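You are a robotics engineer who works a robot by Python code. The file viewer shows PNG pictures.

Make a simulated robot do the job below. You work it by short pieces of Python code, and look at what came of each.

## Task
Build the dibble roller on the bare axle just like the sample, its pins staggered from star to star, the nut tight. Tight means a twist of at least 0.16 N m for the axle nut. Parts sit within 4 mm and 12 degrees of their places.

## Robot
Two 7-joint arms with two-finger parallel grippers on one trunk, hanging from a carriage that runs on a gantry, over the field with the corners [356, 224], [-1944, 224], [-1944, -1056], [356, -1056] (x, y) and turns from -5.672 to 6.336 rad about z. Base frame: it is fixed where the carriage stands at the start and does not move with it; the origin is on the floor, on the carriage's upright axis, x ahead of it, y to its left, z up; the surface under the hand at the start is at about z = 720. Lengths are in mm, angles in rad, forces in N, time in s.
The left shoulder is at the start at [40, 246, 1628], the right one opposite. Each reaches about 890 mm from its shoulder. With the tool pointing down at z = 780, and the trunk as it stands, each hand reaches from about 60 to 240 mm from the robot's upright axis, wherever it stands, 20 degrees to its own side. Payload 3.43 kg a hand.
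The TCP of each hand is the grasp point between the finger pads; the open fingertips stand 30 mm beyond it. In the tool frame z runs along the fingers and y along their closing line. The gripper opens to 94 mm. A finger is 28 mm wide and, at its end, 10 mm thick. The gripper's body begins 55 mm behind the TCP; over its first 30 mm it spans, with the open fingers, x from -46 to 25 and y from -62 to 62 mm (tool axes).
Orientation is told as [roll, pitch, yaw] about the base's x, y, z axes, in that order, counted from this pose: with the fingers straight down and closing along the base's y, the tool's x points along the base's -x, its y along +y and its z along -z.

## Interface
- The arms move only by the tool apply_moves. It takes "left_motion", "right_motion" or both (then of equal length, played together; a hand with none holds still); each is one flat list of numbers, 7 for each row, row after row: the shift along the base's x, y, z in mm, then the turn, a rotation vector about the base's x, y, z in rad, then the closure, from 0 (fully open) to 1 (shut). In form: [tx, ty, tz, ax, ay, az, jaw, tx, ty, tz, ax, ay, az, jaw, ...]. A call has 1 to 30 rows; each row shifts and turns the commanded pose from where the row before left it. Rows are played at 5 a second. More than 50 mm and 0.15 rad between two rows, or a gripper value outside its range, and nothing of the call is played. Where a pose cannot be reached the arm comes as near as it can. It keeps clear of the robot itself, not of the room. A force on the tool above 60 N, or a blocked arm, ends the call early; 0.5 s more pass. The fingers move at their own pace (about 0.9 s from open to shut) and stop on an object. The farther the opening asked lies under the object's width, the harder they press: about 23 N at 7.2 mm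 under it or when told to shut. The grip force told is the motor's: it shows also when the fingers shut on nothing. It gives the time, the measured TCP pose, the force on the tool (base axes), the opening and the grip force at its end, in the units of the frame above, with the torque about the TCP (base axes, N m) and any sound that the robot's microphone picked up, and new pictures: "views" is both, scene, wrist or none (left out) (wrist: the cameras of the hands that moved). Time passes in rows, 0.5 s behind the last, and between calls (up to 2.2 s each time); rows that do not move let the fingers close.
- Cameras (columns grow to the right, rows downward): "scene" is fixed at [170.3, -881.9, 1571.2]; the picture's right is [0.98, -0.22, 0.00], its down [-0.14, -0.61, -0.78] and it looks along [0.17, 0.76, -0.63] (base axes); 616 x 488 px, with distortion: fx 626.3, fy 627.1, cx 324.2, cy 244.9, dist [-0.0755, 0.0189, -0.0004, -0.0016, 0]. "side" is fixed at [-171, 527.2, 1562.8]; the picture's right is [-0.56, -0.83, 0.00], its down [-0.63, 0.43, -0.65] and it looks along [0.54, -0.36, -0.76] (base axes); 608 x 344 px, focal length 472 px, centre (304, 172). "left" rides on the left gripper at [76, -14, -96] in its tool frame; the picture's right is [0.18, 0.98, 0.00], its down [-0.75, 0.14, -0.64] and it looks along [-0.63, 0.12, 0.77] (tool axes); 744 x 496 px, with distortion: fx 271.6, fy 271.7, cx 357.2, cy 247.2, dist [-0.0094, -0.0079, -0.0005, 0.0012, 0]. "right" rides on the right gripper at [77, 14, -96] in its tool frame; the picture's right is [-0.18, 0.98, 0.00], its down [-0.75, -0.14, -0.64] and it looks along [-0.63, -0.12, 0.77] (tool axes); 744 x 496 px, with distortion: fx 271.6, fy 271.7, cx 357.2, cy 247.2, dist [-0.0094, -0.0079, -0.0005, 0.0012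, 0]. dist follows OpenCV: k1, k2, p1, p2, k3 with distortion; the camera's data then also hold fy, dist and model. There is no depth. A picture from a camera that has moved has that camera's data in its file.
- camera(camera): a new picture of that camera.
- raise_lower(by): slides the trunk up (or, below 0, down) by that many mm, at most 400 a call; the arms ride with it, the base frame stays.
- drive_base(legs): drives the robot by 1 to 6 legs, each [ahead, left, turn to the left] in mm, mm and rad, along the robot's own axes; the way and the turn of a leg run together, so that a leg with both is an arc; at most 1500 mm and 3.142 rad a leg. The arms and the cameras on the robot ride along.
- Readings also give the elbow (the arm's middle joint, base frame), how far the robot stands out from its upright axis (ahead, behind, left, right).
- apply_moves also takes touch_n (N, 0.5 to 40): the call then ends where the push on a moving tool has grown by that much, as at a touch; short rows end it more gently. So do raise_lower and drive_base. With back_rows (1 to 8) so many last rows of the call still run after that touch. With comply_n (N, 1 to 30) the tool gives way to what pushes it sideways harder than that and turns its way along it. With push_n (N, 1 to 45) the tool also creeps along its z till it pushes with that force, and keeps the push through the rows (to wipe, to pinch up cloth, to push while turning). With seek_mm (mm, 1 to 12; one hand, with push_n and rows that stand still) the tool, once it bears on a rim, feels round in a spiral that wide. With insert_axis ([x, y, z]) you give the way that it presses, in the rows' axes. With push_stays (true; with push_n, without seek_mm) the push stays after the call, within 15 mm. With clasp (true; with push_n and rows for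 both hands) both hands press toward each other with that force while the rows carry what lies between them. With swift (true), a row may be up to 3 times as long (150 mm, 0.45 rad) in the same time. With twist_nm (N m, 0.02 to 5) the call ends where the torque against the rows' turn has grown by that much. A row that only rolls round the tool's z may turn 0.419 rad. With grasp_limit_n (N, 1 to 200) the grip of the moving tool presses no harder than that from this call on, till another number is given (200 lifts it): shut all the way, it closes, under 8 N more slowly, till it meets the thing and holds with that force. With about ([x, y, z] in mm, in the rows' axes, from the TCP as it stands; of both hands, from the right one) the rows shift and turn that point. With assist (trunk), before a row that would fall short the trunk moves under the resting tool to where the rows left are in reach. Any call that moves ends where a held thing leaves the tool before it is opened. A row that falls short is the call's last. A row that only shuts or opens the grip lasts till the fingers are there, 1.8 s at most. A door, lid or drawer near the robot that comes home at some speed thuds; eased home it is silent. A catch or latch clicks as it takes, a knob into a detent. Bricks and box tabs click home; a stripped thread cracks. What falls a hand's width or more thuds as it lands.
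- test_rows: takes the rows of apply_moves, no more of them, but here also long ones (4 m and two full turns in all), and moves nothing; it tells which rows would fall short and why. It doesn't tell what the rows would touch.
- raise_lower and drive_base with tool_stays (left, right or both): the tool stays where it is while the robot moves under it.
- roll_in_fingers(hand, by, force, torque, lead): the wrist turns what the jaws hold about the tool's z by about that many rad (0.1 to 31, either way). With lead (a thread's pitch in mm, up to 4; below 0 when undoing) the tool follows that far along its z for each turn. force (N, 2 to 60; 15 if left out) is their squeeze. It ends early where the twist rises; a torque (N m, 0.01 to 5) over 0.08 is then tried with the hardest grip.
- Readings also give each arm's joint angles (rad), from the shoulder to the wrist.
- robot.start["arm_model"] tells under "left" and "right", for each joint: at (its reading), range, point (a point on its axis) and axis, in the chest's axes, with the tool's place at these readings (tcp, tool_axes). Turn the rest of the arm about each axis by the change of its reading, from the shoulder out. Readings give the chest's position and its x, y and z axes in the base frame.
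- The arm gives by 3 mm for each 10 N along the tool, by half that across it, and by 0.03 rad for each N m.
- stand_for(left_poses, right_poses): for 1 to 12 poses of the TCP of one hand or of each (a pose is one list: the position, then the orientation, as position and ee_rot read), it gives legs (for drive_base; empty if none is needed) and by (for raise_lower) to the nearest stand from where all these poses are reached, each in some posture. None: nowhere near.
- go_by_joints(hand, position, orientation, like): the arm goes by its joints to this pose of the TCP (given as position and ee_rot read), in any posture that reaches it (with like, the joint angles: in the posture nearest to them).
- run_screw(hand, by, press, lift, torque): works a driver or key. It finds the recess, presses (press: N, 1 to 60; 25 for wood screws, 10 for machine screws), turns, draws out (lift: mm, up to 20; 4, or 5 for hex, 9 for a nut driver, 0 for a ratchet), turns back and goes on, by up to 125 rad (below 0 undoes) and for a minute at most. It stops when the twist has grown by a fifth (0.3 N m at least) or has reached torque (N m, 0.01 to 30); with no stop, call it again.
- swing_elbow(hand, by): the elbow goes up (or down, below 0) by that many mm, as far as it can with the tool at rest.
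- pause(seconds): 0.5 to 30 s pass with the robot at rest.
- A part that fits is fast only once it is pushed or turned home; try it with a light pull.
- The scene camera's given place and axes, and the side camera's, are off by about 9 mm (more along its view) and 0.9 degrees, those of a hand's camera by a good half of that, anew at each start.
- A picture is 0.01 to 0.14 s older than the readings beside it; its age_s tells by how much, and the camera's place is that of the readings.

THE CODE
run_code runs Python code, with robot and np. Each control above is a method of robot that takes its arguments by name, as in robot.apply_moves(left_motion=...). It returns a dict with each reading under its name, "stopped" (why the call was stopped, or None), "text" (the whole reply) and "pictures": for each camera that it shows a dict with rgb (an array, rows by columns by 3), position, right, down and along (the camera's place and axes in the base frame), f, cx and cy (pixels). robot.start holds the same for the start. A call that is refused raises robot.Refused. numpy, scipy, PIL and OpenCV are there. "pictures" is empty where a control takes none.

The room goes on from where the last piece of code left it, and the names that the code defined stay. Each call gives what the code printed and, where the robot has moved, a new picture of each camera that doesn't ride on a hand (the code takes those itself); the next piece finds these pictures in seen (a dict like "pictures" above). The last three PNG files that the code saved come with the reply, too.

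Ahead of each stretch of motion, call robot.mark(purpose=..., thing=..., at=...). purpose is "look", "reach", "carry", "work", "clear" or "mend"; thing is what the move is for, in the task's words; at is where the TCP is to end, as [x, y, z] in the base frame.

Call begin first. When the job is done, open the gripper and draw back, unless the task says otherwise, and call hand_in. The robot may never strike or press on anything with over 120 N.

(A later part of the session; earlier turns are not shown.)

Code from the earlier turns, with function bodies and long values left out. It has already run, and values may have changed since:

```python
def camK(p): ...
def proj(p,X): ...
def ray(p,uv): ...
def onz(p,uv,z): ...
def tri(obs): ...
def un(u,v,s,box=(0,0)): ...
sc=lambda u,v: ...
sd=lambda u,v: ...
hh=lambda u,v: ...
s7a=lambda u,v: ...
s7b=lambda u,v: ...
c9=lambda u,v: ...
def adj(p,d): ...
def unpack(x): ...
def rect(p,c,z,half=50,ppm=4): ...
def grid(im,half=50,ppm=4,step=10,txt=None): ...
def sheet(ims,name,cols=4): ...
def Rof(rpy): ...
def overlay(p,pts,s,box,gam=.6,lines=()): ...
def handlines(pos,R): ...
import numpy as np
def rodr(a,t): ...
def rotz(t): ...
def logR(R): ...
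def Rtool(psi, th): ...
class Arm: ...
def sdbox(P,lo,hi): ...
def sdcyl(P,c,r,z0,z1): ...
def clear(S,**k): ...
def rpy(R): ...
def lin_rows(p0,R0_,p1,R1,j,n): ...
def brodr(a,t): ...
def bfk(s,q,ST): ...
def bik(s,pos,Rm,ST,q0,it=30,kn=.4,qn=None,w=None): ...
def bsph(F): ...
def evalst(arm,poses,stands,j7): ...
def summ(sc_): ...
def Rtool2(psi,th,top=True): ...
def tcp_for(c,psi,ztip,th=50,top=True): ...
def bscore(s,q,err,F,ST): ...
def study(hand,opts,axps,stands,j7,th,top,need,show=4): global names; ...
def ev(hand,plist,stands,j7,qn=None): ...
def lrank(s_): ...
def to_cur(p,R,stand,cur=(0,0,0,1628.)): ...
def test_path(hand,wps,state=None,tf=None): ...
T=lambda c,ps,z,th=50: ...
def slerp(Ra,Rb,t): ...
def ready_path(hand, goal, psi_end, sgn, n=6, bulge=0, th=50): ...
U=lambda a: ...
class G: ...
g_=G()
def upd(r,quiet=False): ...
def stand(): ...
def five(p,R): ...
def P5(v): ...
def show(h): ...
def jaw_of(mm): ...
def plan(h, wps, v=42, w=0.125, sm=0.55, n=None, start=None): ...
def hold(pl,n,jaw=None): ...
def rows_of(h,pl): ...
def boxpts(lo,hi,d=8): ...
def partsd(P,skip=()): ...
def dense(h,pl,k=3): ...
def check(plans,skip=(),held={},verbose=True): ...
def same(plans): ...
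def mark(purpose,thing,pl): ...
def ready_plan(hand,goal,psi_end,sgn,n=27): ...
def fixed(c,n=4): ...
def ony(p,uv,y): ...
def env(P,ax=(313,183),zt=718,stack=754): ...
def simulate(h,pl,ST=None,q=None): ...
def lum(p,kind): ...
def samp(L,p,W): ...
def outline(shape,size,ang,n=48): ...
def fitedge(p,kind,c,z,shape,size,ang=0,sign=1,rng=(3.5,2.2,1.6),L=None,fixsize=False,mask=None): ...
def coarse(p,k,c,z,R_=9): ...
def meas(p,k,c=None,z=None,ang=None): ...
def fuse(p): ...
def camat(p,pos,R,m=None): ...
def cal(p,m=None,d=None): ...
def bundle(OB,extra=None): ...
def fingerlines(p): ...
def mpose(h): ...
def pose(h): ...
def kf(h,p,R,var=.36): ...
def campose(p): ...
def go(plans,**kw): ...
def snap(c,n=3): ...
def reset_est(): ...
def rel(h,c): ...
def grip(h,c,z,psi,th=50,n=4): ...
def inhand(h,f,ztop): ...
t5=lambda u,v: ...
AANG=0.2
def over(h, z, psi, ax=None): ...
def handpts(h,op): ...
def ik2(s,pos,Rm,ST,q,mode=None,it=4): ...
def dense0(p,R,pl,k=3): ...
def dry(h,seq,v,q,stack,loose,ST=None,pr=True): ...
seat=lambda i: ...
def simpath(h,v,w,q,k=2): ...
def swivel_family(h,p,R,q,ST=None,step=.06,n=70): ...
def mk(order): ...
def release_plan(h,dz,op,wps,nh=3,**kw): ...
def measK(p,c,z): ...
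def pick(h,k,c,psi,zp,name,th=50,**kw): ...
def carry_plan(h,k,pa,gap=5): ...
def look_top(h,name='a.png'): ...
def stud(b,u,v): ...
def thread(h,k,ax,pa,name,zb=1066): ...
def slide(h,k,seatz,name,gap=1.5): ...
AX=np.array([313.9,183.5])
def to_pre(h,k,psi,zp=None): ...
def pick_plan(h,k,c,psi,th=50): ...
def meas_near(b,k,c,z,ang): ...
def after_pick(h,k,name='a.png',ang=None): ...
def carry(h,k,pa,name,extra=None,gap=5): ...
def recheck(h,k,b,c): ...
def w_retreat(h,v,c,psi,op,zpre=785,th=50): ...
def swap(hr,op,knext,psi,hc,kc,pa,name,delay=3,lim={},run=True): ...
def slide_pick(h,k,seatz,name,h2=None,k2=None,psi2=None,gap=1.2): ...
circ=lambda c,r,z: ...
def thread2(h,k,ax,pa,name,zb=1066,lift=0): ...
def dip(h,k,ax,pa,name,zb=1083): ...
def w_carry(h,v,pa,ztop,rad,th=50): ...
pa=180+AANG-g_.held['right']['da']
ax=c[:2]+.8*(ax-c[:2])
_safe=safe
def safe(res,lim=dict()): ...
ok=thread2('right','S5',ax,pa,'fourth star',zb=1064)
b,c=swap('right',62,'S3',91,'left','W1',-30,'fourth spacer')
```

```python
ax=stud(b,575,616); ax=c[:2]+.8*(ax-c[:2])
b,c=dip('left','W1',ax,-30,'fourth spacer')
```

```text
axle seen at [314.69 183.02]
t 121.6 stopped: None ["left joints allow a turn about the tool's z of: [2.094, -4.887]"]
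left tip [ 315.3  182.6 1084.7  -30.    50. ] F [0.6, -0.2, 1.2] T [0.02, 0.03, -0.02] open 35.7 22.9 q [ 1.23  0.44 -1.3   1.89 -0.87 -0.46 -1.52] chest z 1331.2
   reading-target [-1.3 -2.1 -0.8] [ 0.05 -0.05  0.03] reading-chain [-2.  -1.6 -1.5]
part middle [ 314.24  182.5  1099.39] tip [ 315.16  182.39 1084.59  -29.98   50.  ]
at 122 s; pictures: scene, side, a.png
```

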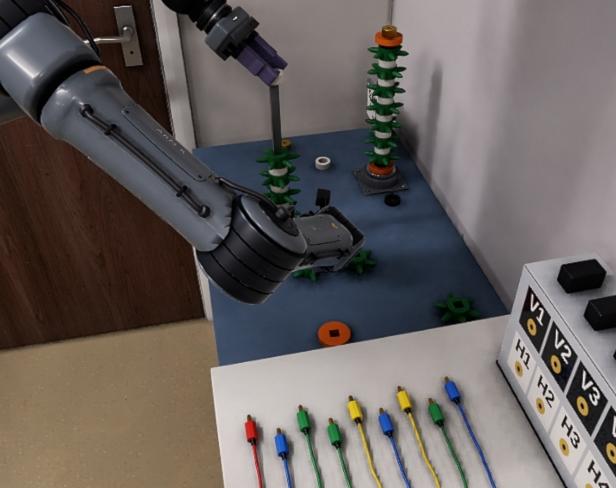

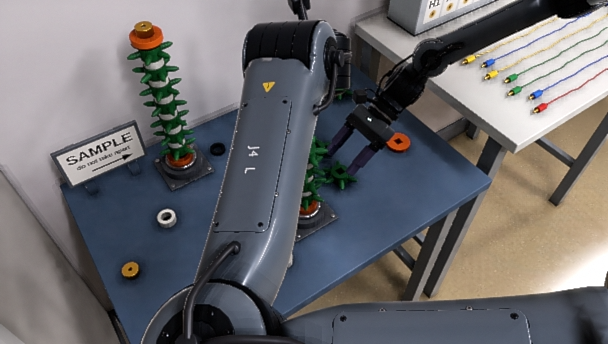

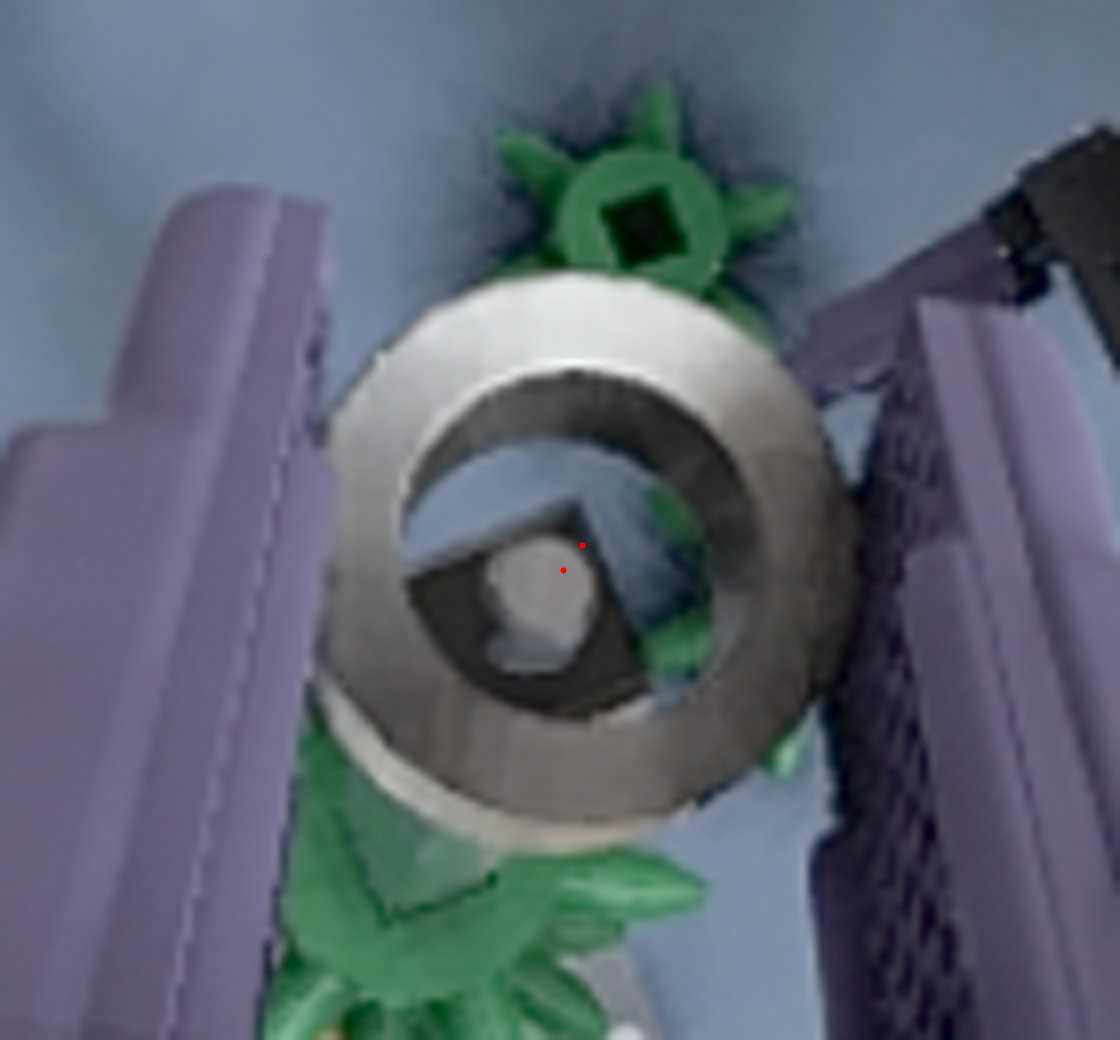

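```python
ax=stud(b,550,580); ax=c[:2]+.9*(ax-c[:2])
ok=thread2('left','W1',ax,-30,'fourth spacer')
if ok: slide_pick('left','W1',931.5,'fourth spacer','right','S3',91)
else: b,c=look_top('left')
```

```text
axle seen at [313.59 184.55]
t 123.0 stopped: stopped in row 5 (left hand): the force on the tool changed by as much as was asked; the commanded pose now lies on the row's line, as far along as the tool got ["left joints allow a turn about the tool's z of: [2.094, -4.887]", "stopped in row 5 (left hand): the force on the tool changed by as much as was asked; the commanded pose now lies on the row's line, as far along as the tool got"]
left tip [ 316.1  183.6 1082.1  -30.    50. ] F [0.0, -1.5, -0.3] T [-0.01, -0.01, 0.0] open 35.7 23.4 q [ 1.23  0.44 -1.3   1.88 -0.87 -0.45 -1.53] chest z 1331.1
   reading-target [ 1.5 -0.6 14.1] [ 0.02 -0.04  0.04] reading-chain [0. 0. 0.]
part middle [ 315.27  183.82 1096.79] tip [ 316.17  183.71 1081.98  -29.9    49.92]
at 123 s; pictures: scene, side, a.png
```

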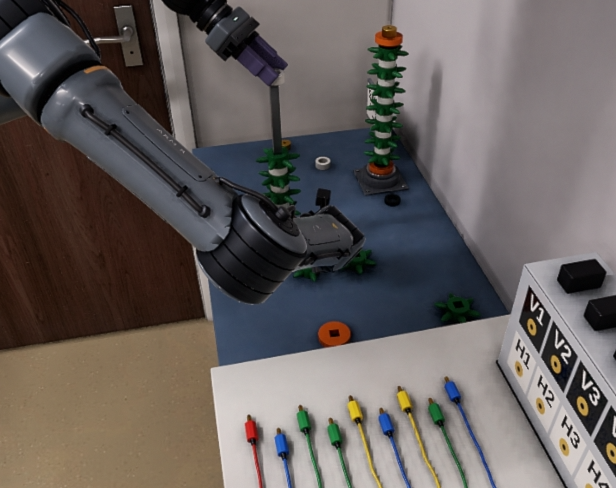

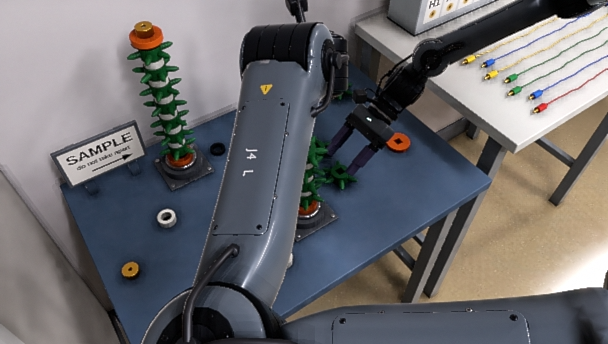

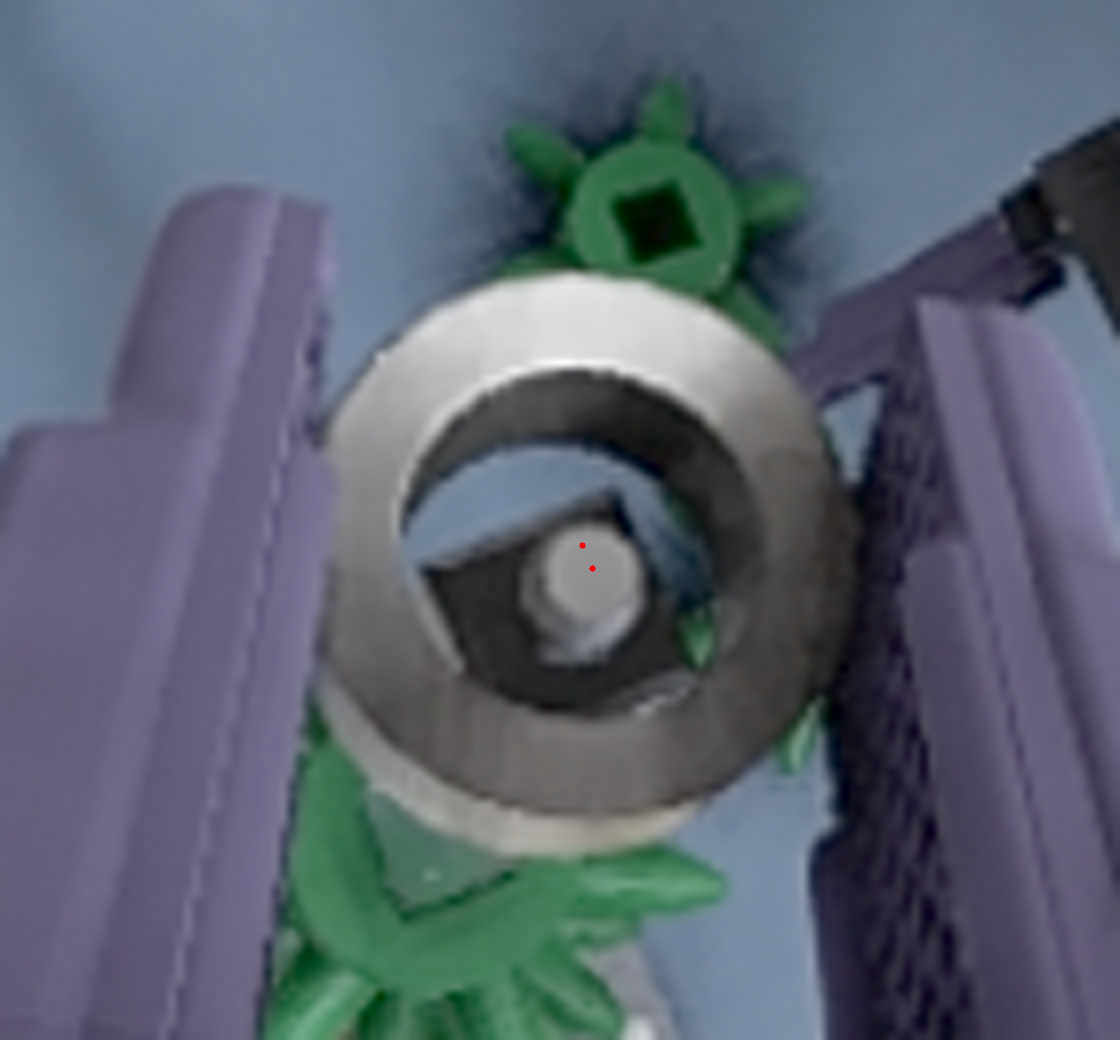

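```python
ax=stud(b,593,571); print(c); ax=c[:2]+.9*(ax-c[:2])
ok=thread2('left','W1',ax,-30,'fourth spacer',lift=.5)
if ok: slide_pick('left','W1',931.5,'fourth spacer','right','S3',91)
else: b,c=look_top('left')
```

```text
axle seen at [313.68 183.49]
[ 315.27  183.82 1096.79]
t 124.5 stopped: None ["left joints allow a turn about the tool's z of: [2.094, -4.887]"]
left tip [ 314.6  183.7 1068.6  -30.    50. ] F [0.1, 0.5, 0.0] T [0.04, -0.03, 0.02] open 35.7 22.7 q [ 1.2   0.45 -1.31  1.89 -0.84 -0.47 -1.56] chest z 1331.2
   reading-target [-0.4  0.8  1.7] [ 0.05 -0.05  0.03] reading-chain [-0.4  0.9  1.6]
S3 seen [0.2 0.5] 90.0 17.3 48
left 6 rows; near: {'body-axle': (11, 5), 'fing-axle': (6, 0), 'fing-stack': (3, 5)} q_end [ 1.    0.44 -1.47  1.72 -0.49 -0.45 -1.91]
right 6 rows; near: {'fing-table': (14, 5), 'fing-parts': (10, 1)} q_end [ 0.41  0.88 -1.1   1.37 -0.38  0.22 -2.56]
arm-arm 130 | every row is in reach
t 126.2 stopped: None ["left joints allow a turn about the tool's z of: [1.745, -4.189]", "right joints allow a turn about the tool's z of: [6.283, -1.047]"]
left tip [314.7 183.5 934.5 -29.9  50. ] F [-0.7, 3.2, 0.5] T [0.08, -0.04, 0.01] open 35.7 23.0 q [ 0.99  0.44 -1.47  1.72 -0.49 -0.46 -1.91] chest z 1331.2
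   reading-target [ 0.1 -0.8 -0.5] [ 0.22 -0.14  0.24] reading-chain [ 0.  -0.5  0. ]
right tip [348.9  59.5 734.3  90.   50.1] F [-0.1, -1.2, 0.0] T [0.01, -0.01, 0.02] open 40.6 22.7 q [ 0.41  0.89 -1.1   1.38 -0.38  0.23 -2.56] chest z 1331.2
   reading-target [-0.3 -1.4  1.9] [ 0.31 -0.15  0.23] reading-chain [-0.6 -2.3  4.7]
part bottom at 932.5
S3 rel [-0.54 -0.13] ang 90.24 size 17.56 39
in hand {'c': array([-5.82,  0.14, 22.46]), 'up': array([ 0.77,  0.  , -0.64]), 'da': np.float64(0.15084094068095055), 'top': np.float64(11.116382425240317)}
at 126 s; pictures: scene, side, b.png, a.png
```

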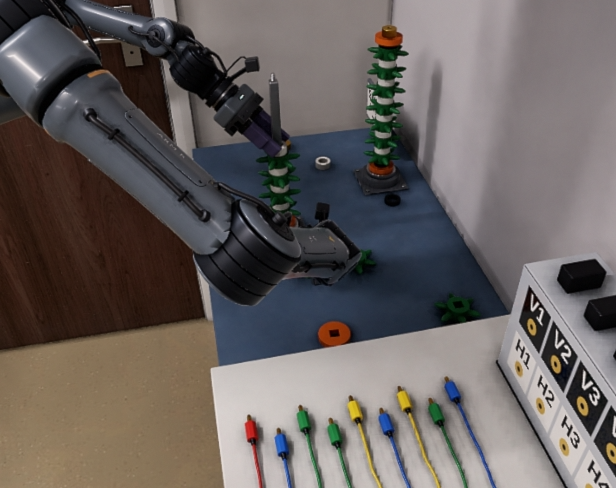

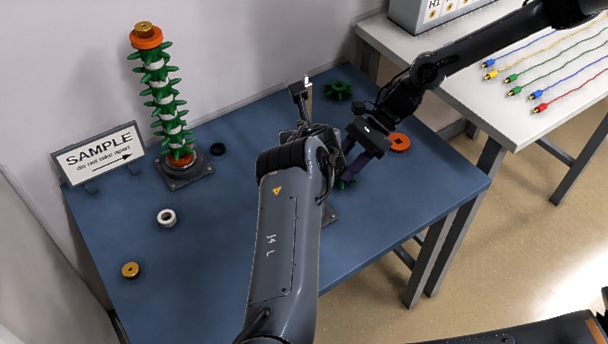

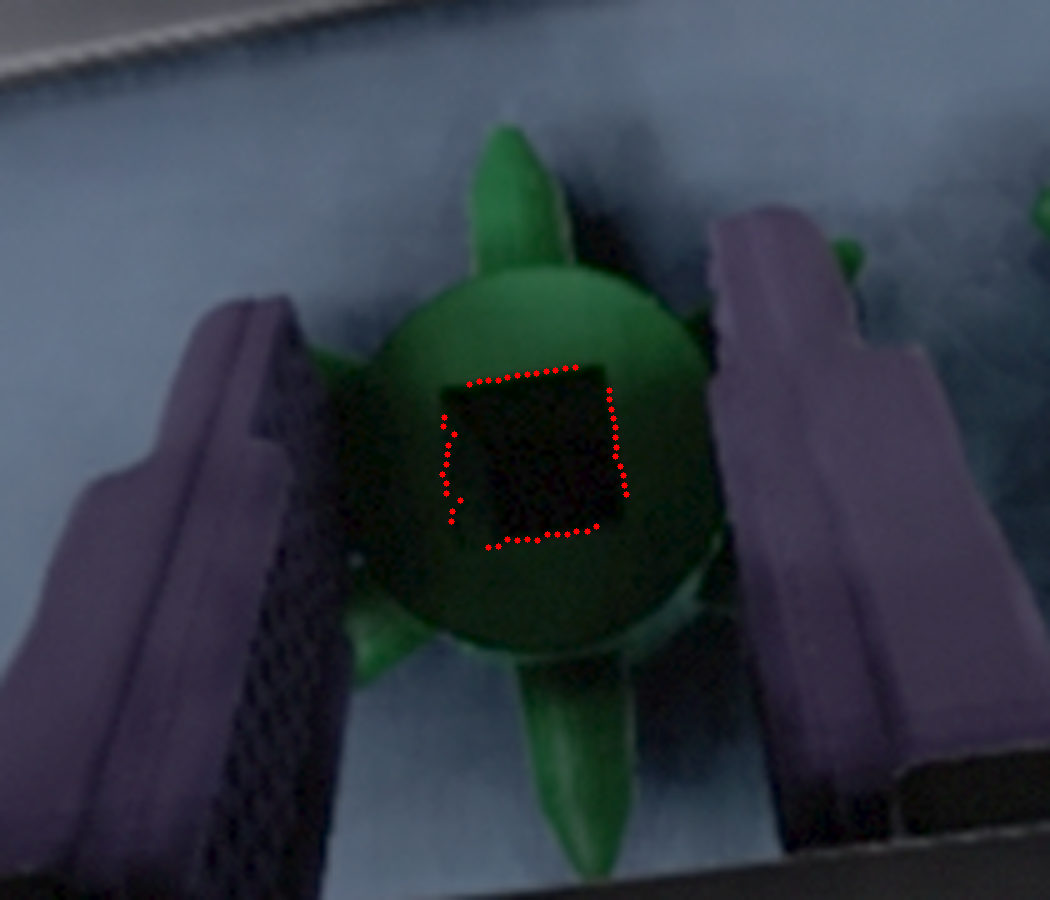

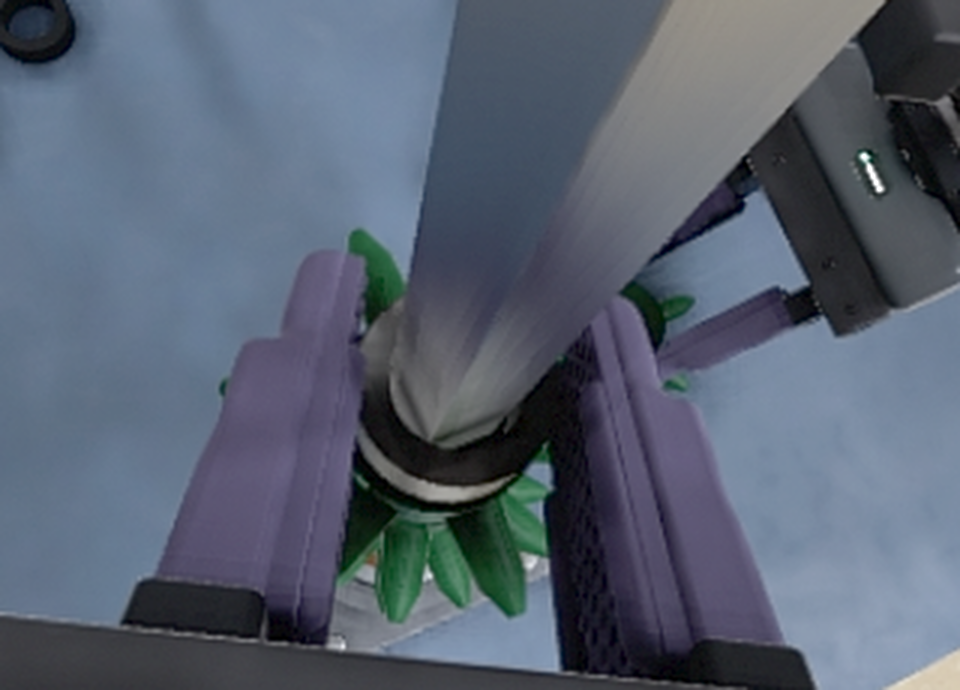

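```python
def heldstack(pl,rad,dz):
    V5=np.array([five(p,R) for p,R,j in pl]); m=V5[:,2]-dz<g_.stack-10
    return (np.hypot(*(V5[m,:2]-AX).T)-44-rad).min() if m.any() else 999
g_.stack=948.3; g_.az=-160
pa=90+AANG-g_.held['right']['da']; print(pa)
pp,hd=carry_plan('right','S3',pa); print('held-stack',heldstack(pp,44,hd[2]))
if heldstack(pp,44,hd[2])>20: b,c=swap('left',54,'W2',-5,'right','S3',pa,'fifth star')
g_.az=None
```

```text
90.04915905931905
held-stack 30.2192741794493
left 16 rows; near: {'body-axle': (10, 0), 'fing-axle': (6, 0), 'fing-stack': (-14, 2), 'fing-table': (33, 15)} q_end [ 0.64  0.55 -1.6   1.53  0.17 -0.52 -2.13]
right 16 rows; near: {'fing-axle': (20, 15), 'fing-table': (15, 2), 'fing-parts': (20, 2), 'held-parts': (7, 0), 'held-axle': (5, 15)} q_end [ 0.96  0.95 -0.84  2.12 -1.04 -0.14 -1.69]
arm-arm 124 | every row is in reach
UNSAFE {('right', 'held-parts'): (7, 0)}
NOT PLAYED
at 126 s; pictures: scene, side
```

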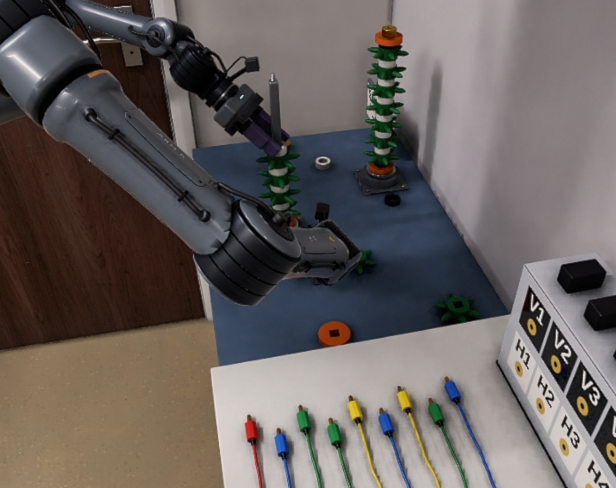

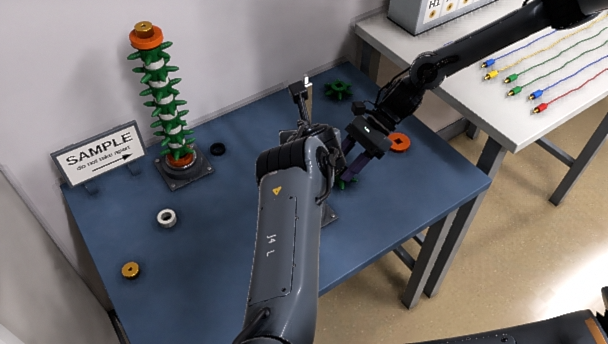

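```python
g_.az=-160
b,c=swap('left',54,'W2',-5,'right','S3',pa,'fifth star',lim={'held-parts':6})
g_.az=None
```

```text
left 16 rows; near: {'body-axle': (10, 0), 'fing-axle': (6, 0), 'fing-stack': (-14, 2), 'fing-table': (33, 15)} q_end [ 0.64  0.55 -1.6   1.53  0.17 -0.52 -2.13]
right 16 rows; near: {'fing-axle': (20, 15), 'fing-table': (15, 2), 'fing-parts': (20, 2), 'held-parts': (7, 0), 'held-axle': (5, 15)} q_end [ 0.96  0.95 -0.84  2.12 -1.04 -0.14 -1.69]
arm-arm 124 | every row is in reach
t 129.9 stopped: None ["left joints allow a turn about the tool's z of: [1.571, -4.363]", "right joints allow a turn about the tool's z of: [4.712, -1.396]"]
left tip [239.2 284.4 753.   -5.1  50. ] F [-0.6, -0.5, 0.1] T [0.01, 0.03, 0.05] open 53.9 0.1 q [ 0.63  0.55 -1.58  1.53  0.15 -0.51 -2.13] chest z 1331.2
   reading-target [1.9 0.  1.8] [-0.3  -0.05 -0.2 ] reading-chain [ 1.7 -0.1  1.8]
right tip [ 313.7  180.4 1117.    89.8   50.1] F [0.3, -0.2, -0.6] T [-0.01, 0.02, 0.02] open 40.6 23.4 q [ 0.95  0.96 -0.82  2.12 -1.05 -0.13 -1.69] chest z 1331.2
   reading-target [-0.1 -3.7  1.6] [ 0.13  0.11 -0.22] reading-chain [0. 0. 0.]
part middle [ 313.97  180.28 1128.78] tip [ 313.8   180.82 1117.67   89.83   50.09]
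at 130 s; pictures: scene, side, b.png, a.png
```

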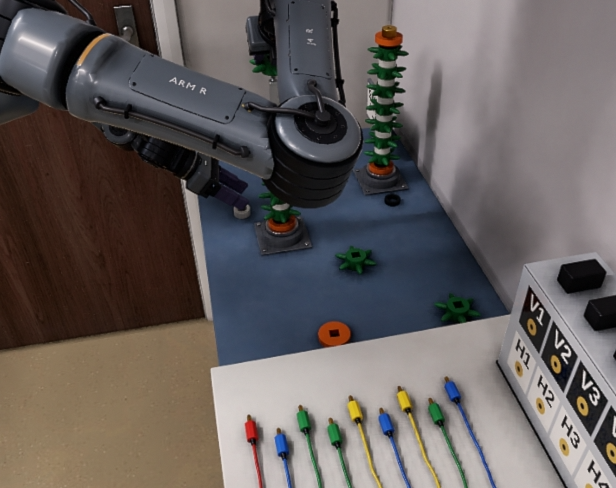

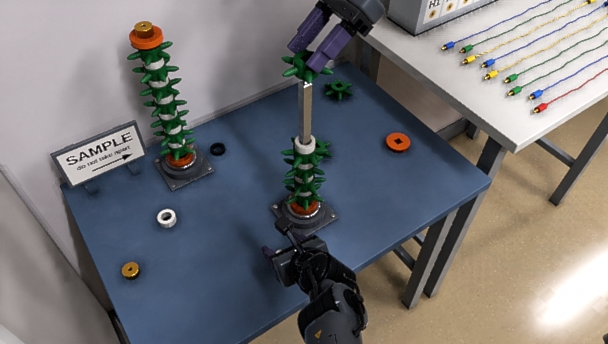

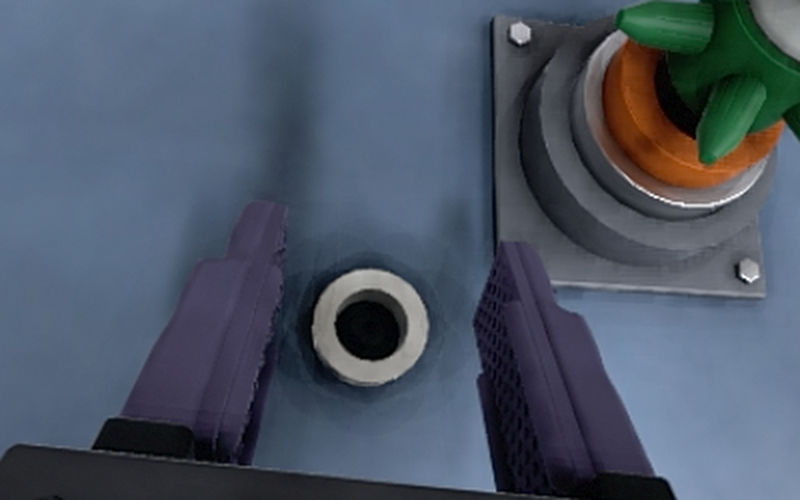

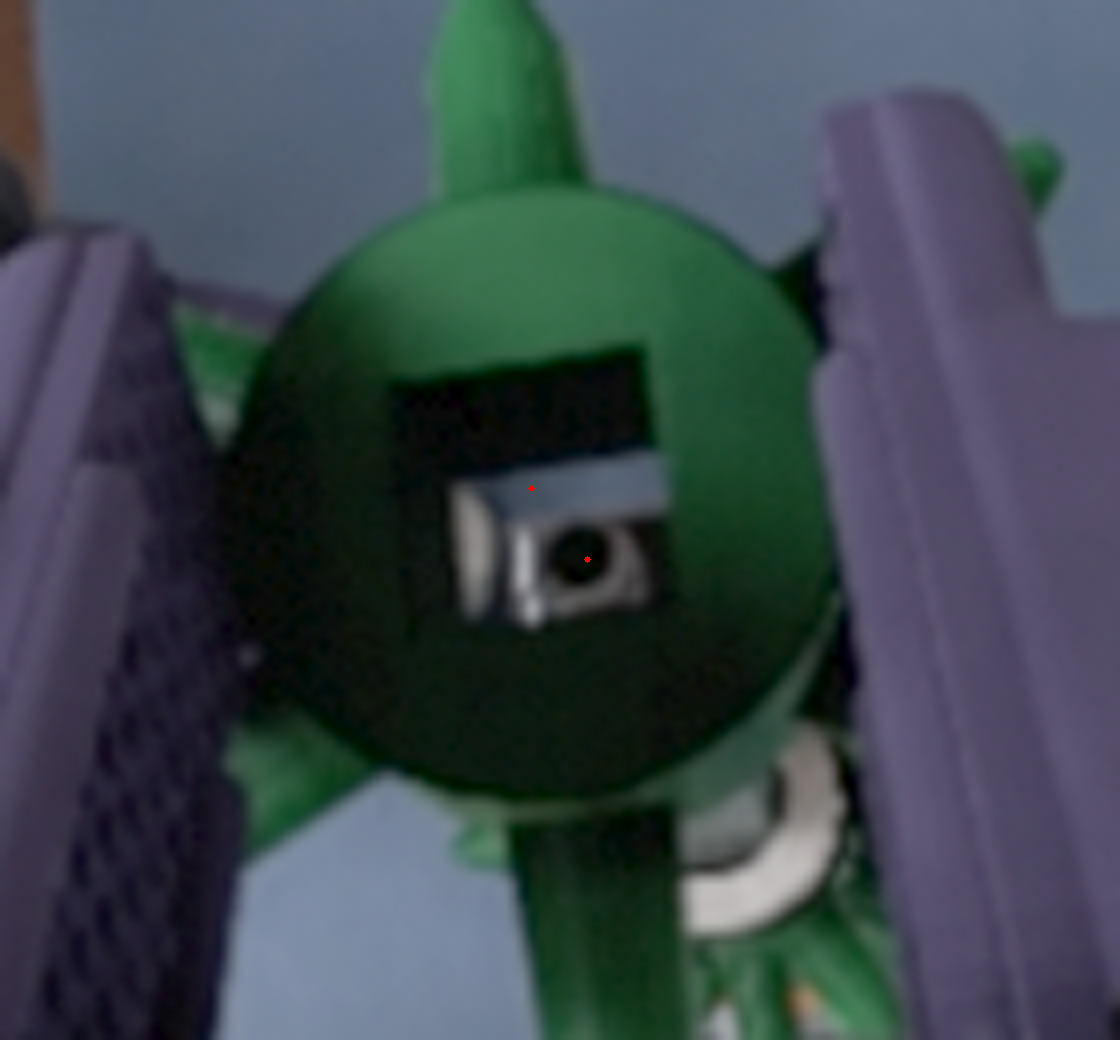

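```python
ax=stud(b,580,555); ax=c[:2]+.75*(ax-c[:2])
b,c=dip('right','S3',ax,pa,'fifth star')
```

```text
axle seen at [313.36 183.94]
t 131.1 stopped: None ["right joints allow a turn about the tool's z of: [4.712, -1.222]"]
right tip [ 311.6  184.8 1095.8   89.9   50.1] F [0.1, -0.2, -1.0] T [-0.02, -0.02, 0.0] open 40.6 22.9 q [ 0.91  0.95 -0.84  2.1  -1.01 -0.16 -1.74] chest z 1331.2
   reading-target [-1.8  1.1 -2.3] [ 0.13  0.11 -0.1 ] reading-chain [0. 0. 0.]
part middle [ 312.38  184.53 1106.97] tip [ 312.22  185.06 1095.85   89.91   50.07]
at 131 s; pictures: scene, side, a.png
```

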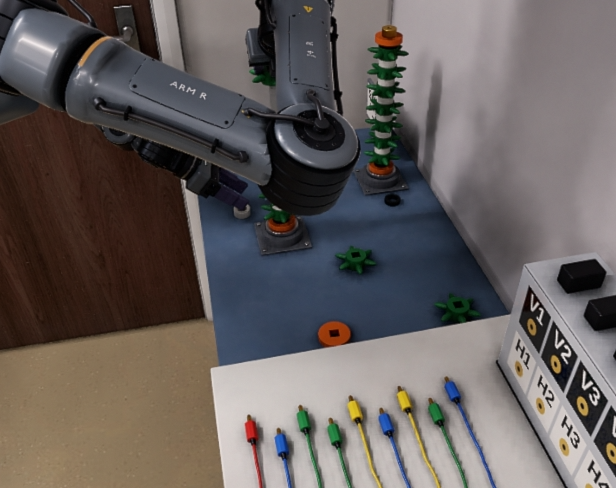

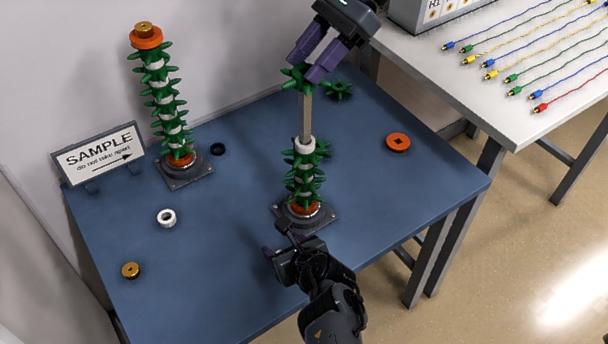

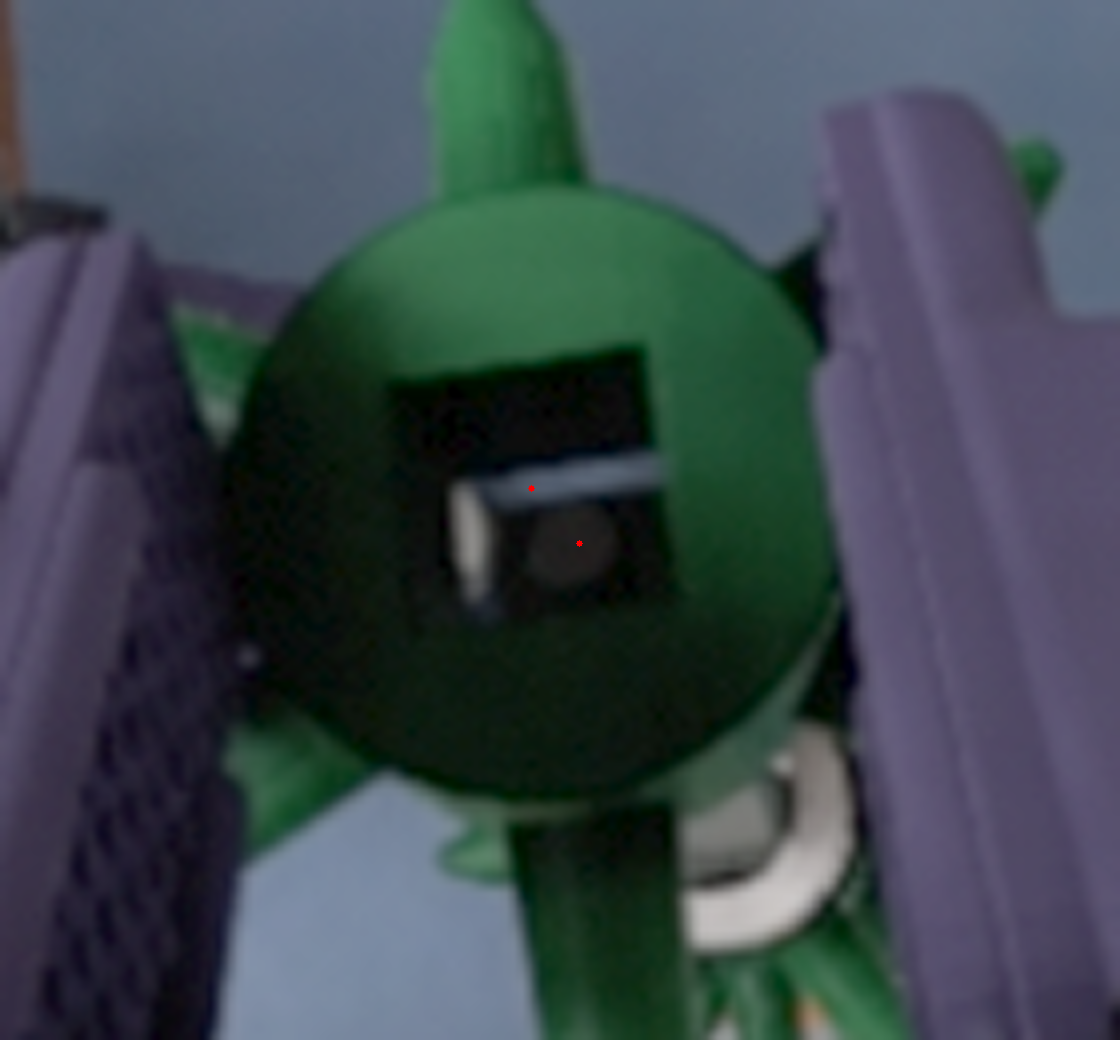

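```python
ax=stud(b,572,544); ax=c[:2]+.85*(ax-c[:2])
ok=thread2('right','S3',ax,pa,'fifth star',zb=1064,lift=.4)
if ok: slide_pick('right','S3',948.3,'fifth star','left','W2',-5)
else: b,c=look_top('right')
```

```text
axle seen at [313.41 183.49]
t 132.5 stopped: None ["right joints allow a turn about the tool's z of: [4.887, -1.222]"]
right tip [ 313.3  183.9 1078.8   90.2   50. ] F [0.0, -0.7, -0.3] T [-0.05, -0.01, 0.01] open 40.6 22.4 q [ 0.88  0.95 -0.86  2.09 -0.97 -0.17 -1.79] chest z 1331.2
   reading-target [ 0.5 -0.6 -0.9] [-0.09 -0.41  0.43] reading-chain [ 1.2 -0.2 -0.8]
W2 seen [-1.4 -0. ] -0.0 23.5 48
left 6 rows; near: {'fing-table': (2, 2)} q_end [ 0.6   0.5  -1.6   1.42  0.2  -0.45 -2.15]
right 6 rows; near: {'body-axle': (24, 4), 'fing-axle': (8, 0), 'fing-stack': (16, 4)} q_end [ 0.67  0.92 -0.96  1.95 -0.73 -0.21 -2.08]
arm-arm 134 | every row is in reach
t 134.0 stopped: None ["left joints allow a turn about the tool's z of: [1.571, -4.189]", "right joints allow a turn about the tool's z of: [5.411, -1.047]"]
right tip [313.8 184.4 964.1  90.3  50. ] F [-0.8, -2.6, 3.3] T [-0.03, 0.05, 0.03] open 40.6 22.7 q [ 0.67  0.91 -0.96  1.94 -0.73 -0.21 -2.09] chest z 1331.2
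   reading-target [ 1.5  1.3 -1.5] [ 0.06 -0.37  0.21] reading-chain [ 2.4  1.5 -1.8]
left tip [236.6 284.1 722.3  -5.   50. ] F [-0.4, 0.1, 0.3] T [-0.01, -0.02, 0.0] open 35.9 22.8 q [ 0.6   0.5  -1.6   1.42  0.2  -0.44 -2.14] chest z 1331.2
   reading-target [-1.5 -1.4 -0.8] [-0.27 -0.17 -0.04] reading-chain [-0.9 -1.4  0.4]
part bottom at 949.0
W2 rel [ 1.81 -0.39] ang 0.0 size 23.61 41
in hand {'c': array([-2.09,  0.41, 22.38]), 'up': array([ 0.77,  0.  , -0.64]), 'da': np.float64(5.040640597525898), 'top': np.float64(14.025376745938274)}
at 134 s; pictures: scene, side, b.png, a.png
```

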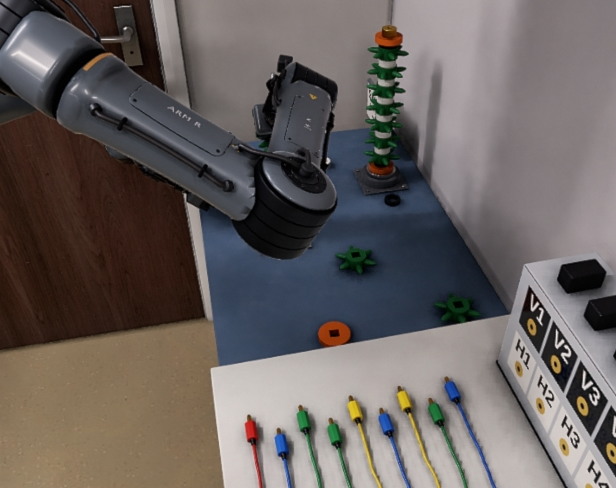

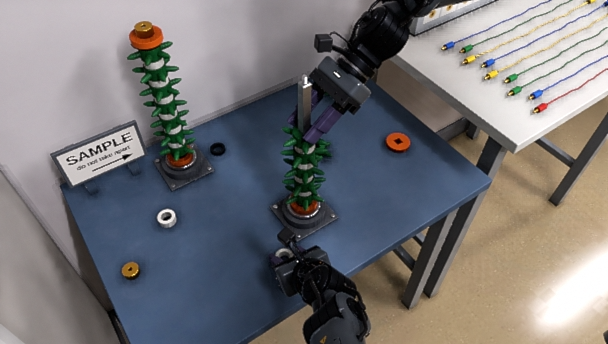

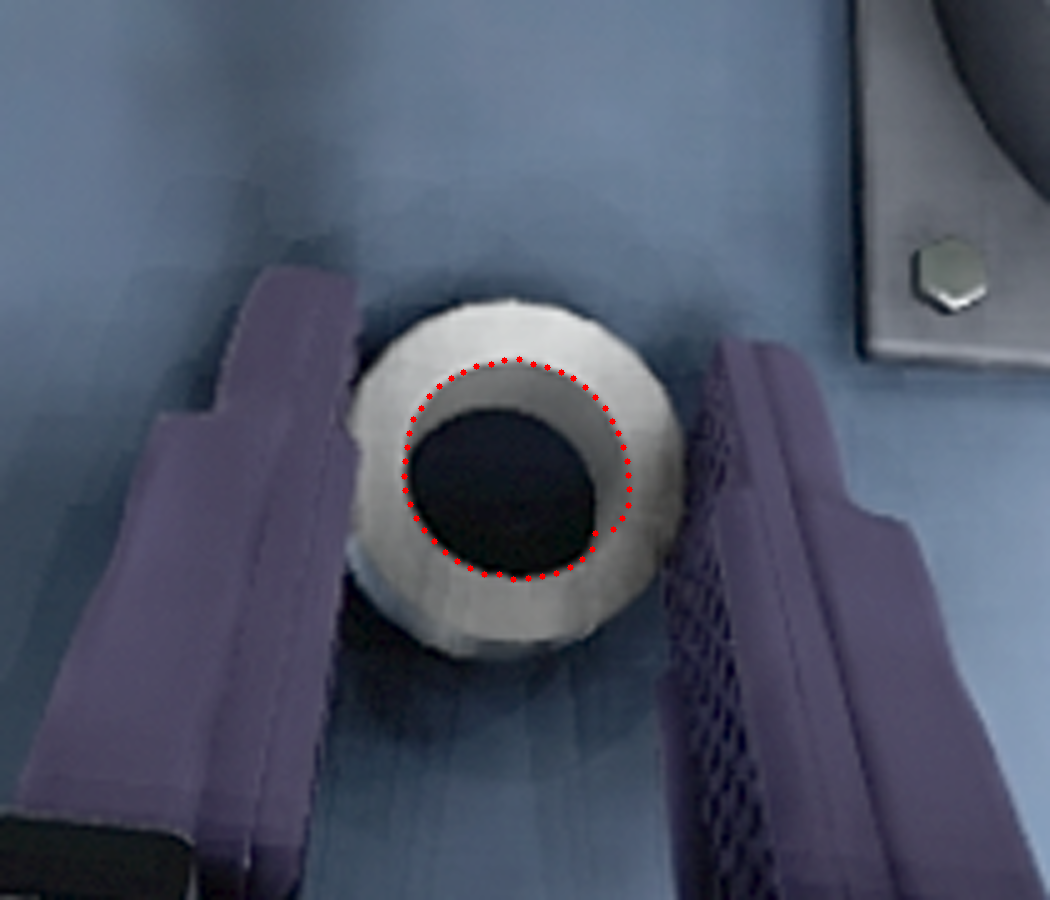

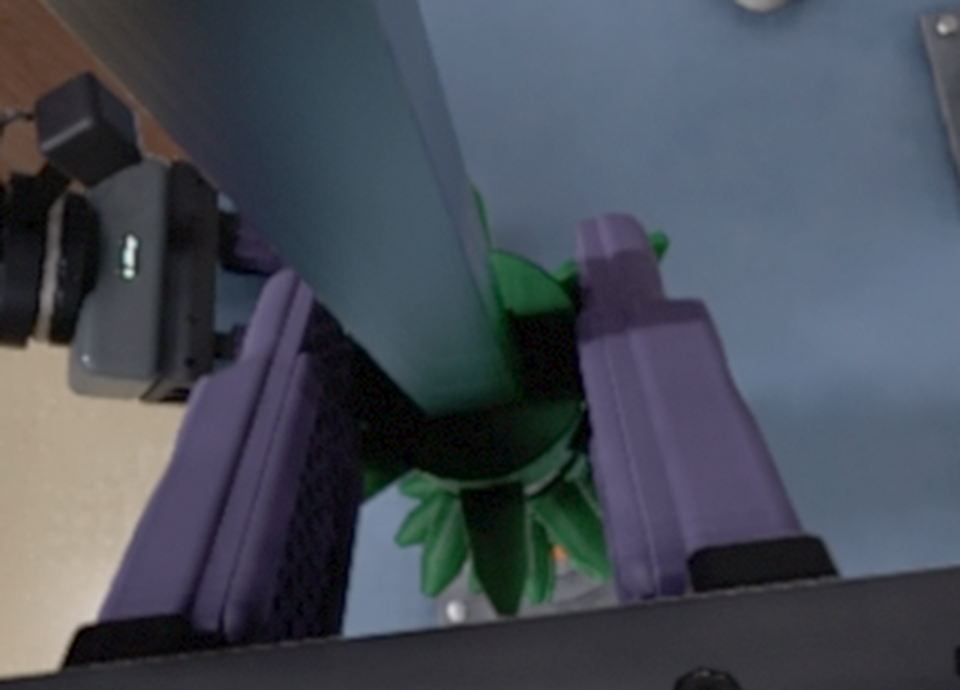

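```python
g_.stack=975; g_.az=140
b,c=swap('right',62,'S7',-33,'left','W2',-30,'fifth spacer')
g_.az=None
```

```text
left 25 rows; near: {'arm-wally': (34, 11), 'body-table': (34, 0), 'fing-axle': (8, 15), 'fing-table': (2, 0), 'held-axle': (4, 15)} q_end [ 1.29  0.45 -1.31  1.92 -0.9  -0.43 -1.46]
right 25 rows; near: {'body-axle': (24, 2), 'fing-axle': (9, 0), 'fing-stack': (-11, 0)} q_end [ 0.5   0.59 -0.87  1.    0.23 -1.12 -1.57]
arm-arm 129 | every row is in reach
t 139.4 stopped: None ["left joints allow a turn about the tool's z of: [2.094, -4.712]", "right joints allow a turn about the tool's z of: [6.283, -3.316]"]
right tip [ 595.5 -123.2  762.2  -33.4   50. ] F [-0.3, 0.5, 0.6] T [-0.03, 0.03, 0.02] open 61.9 0.0 q [ 0.52  0.59 -0.89  0.98  0.19 -1.12 -1.52] chest z 1331.4
   reading-target [ 2.4 -1.  -1.6] [-0.04  0.07 -0.41] reading-chain [0. 0. 0.]
left tip [ 309.3  182.4 1100.8  -30.    50. ] F [0.6, 0.2, 0.4] T [0.0, -0.03, -0.01] open 35.9 22.9 q [ 1.3   0.46 -1.33  1.92 -0.88 -0.42 -1.45] chest z 1331.4
   reading-target [-3.2 -2.3 -2.3] [-0.14  0.06 -0.  ] reading-chain [0. 0. 0.]
part middle [ 309.95  182.2  1116.18] tip [ 308.55  183.45 1102.16  -30.     49.95]
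at 139 s; pictures: scene, side, b.png, a.png
```

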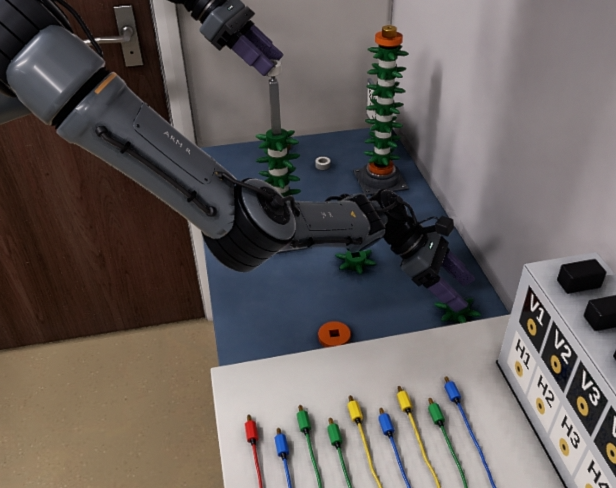

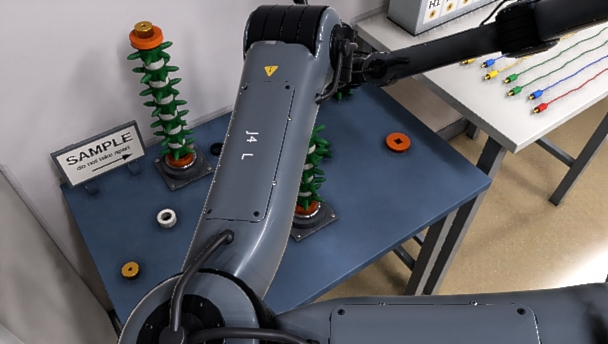

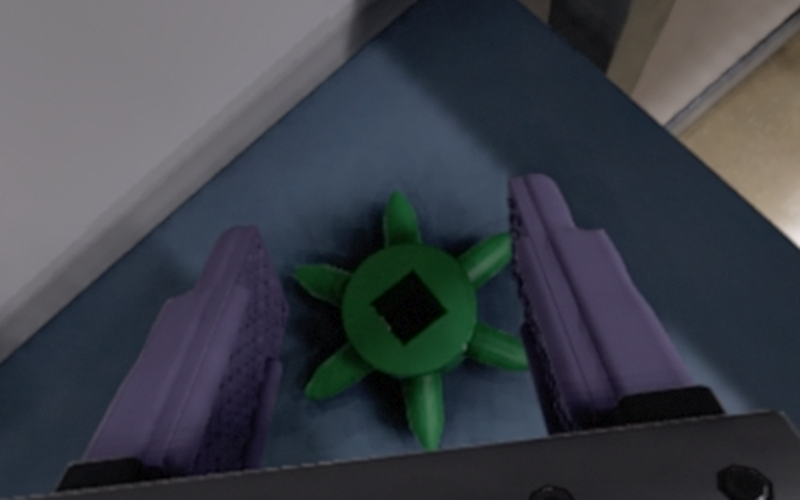

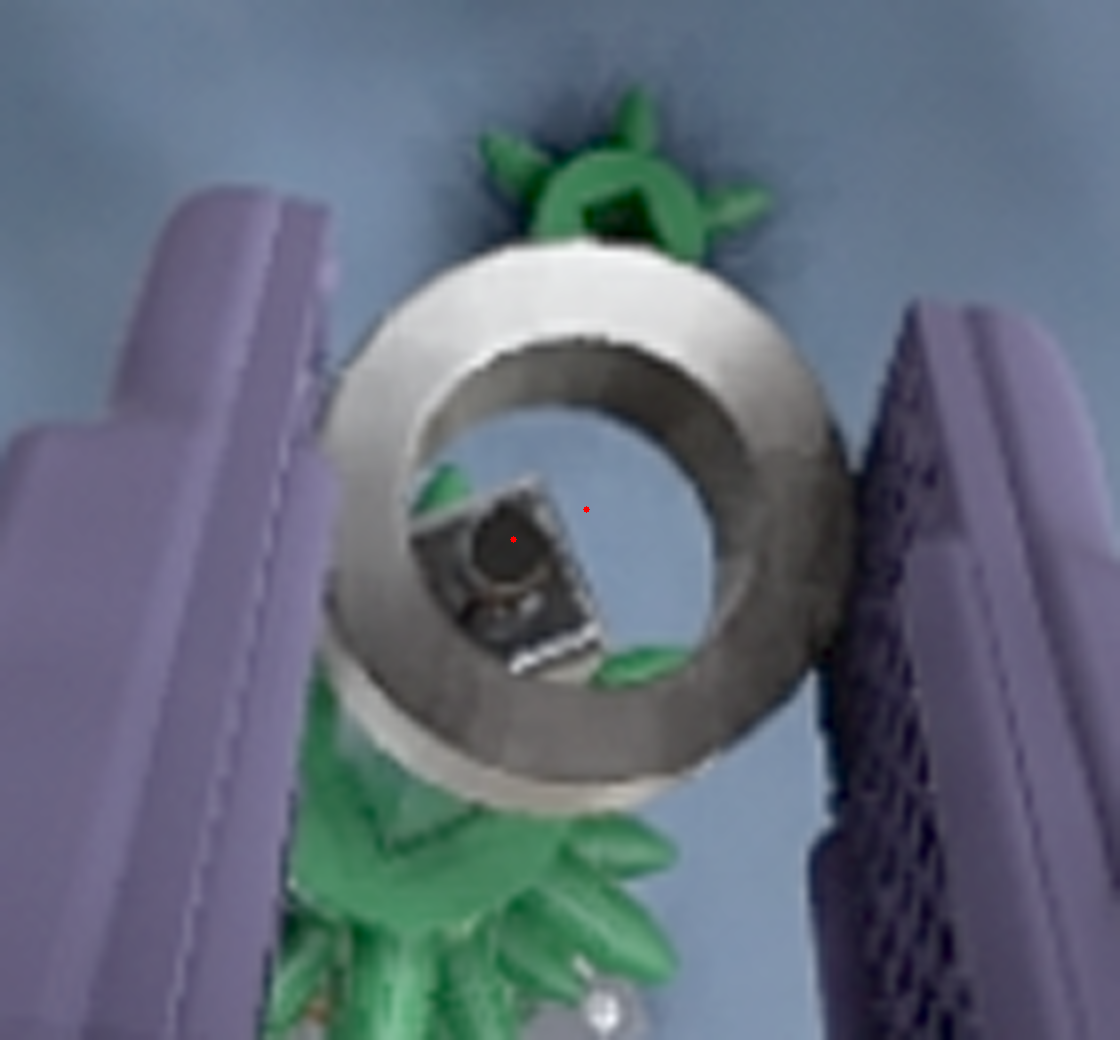

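```python
ax=stud(b,507,546); ax=c[:2]+.55*(ax-c[:2])
b,c=dip('left','W2',ax,-30,'fifth spacer',zb=1083.5)
```

```text
axle seen at [313.55 184.12]
t 140.5 stopped: None ["left joints allow a turn about the tool's z of: [2.094, -4.887]"]
left tip [ 313.9  183.9 1086.9  -30.    50. ] F [0.0, -0.2, -0.1] T [0.0, 0.01, -0.02] open 35.9 23.1 q [ 1.28  0.46 -1.35  1.9  -0.84 -0.43 -1.5 ] chest z 1331.4
   reading-target [ 3.3 -0.5  0.6] [-0.2   0.09  0.02] reading-chain [0. 0. 0.]
part middle [ 315.44  183.73 1100.7 ] tip [ 314.03  184.96 1086.68  -30.     49.95]
at 141 s; pictures: scene, side, a.png
```

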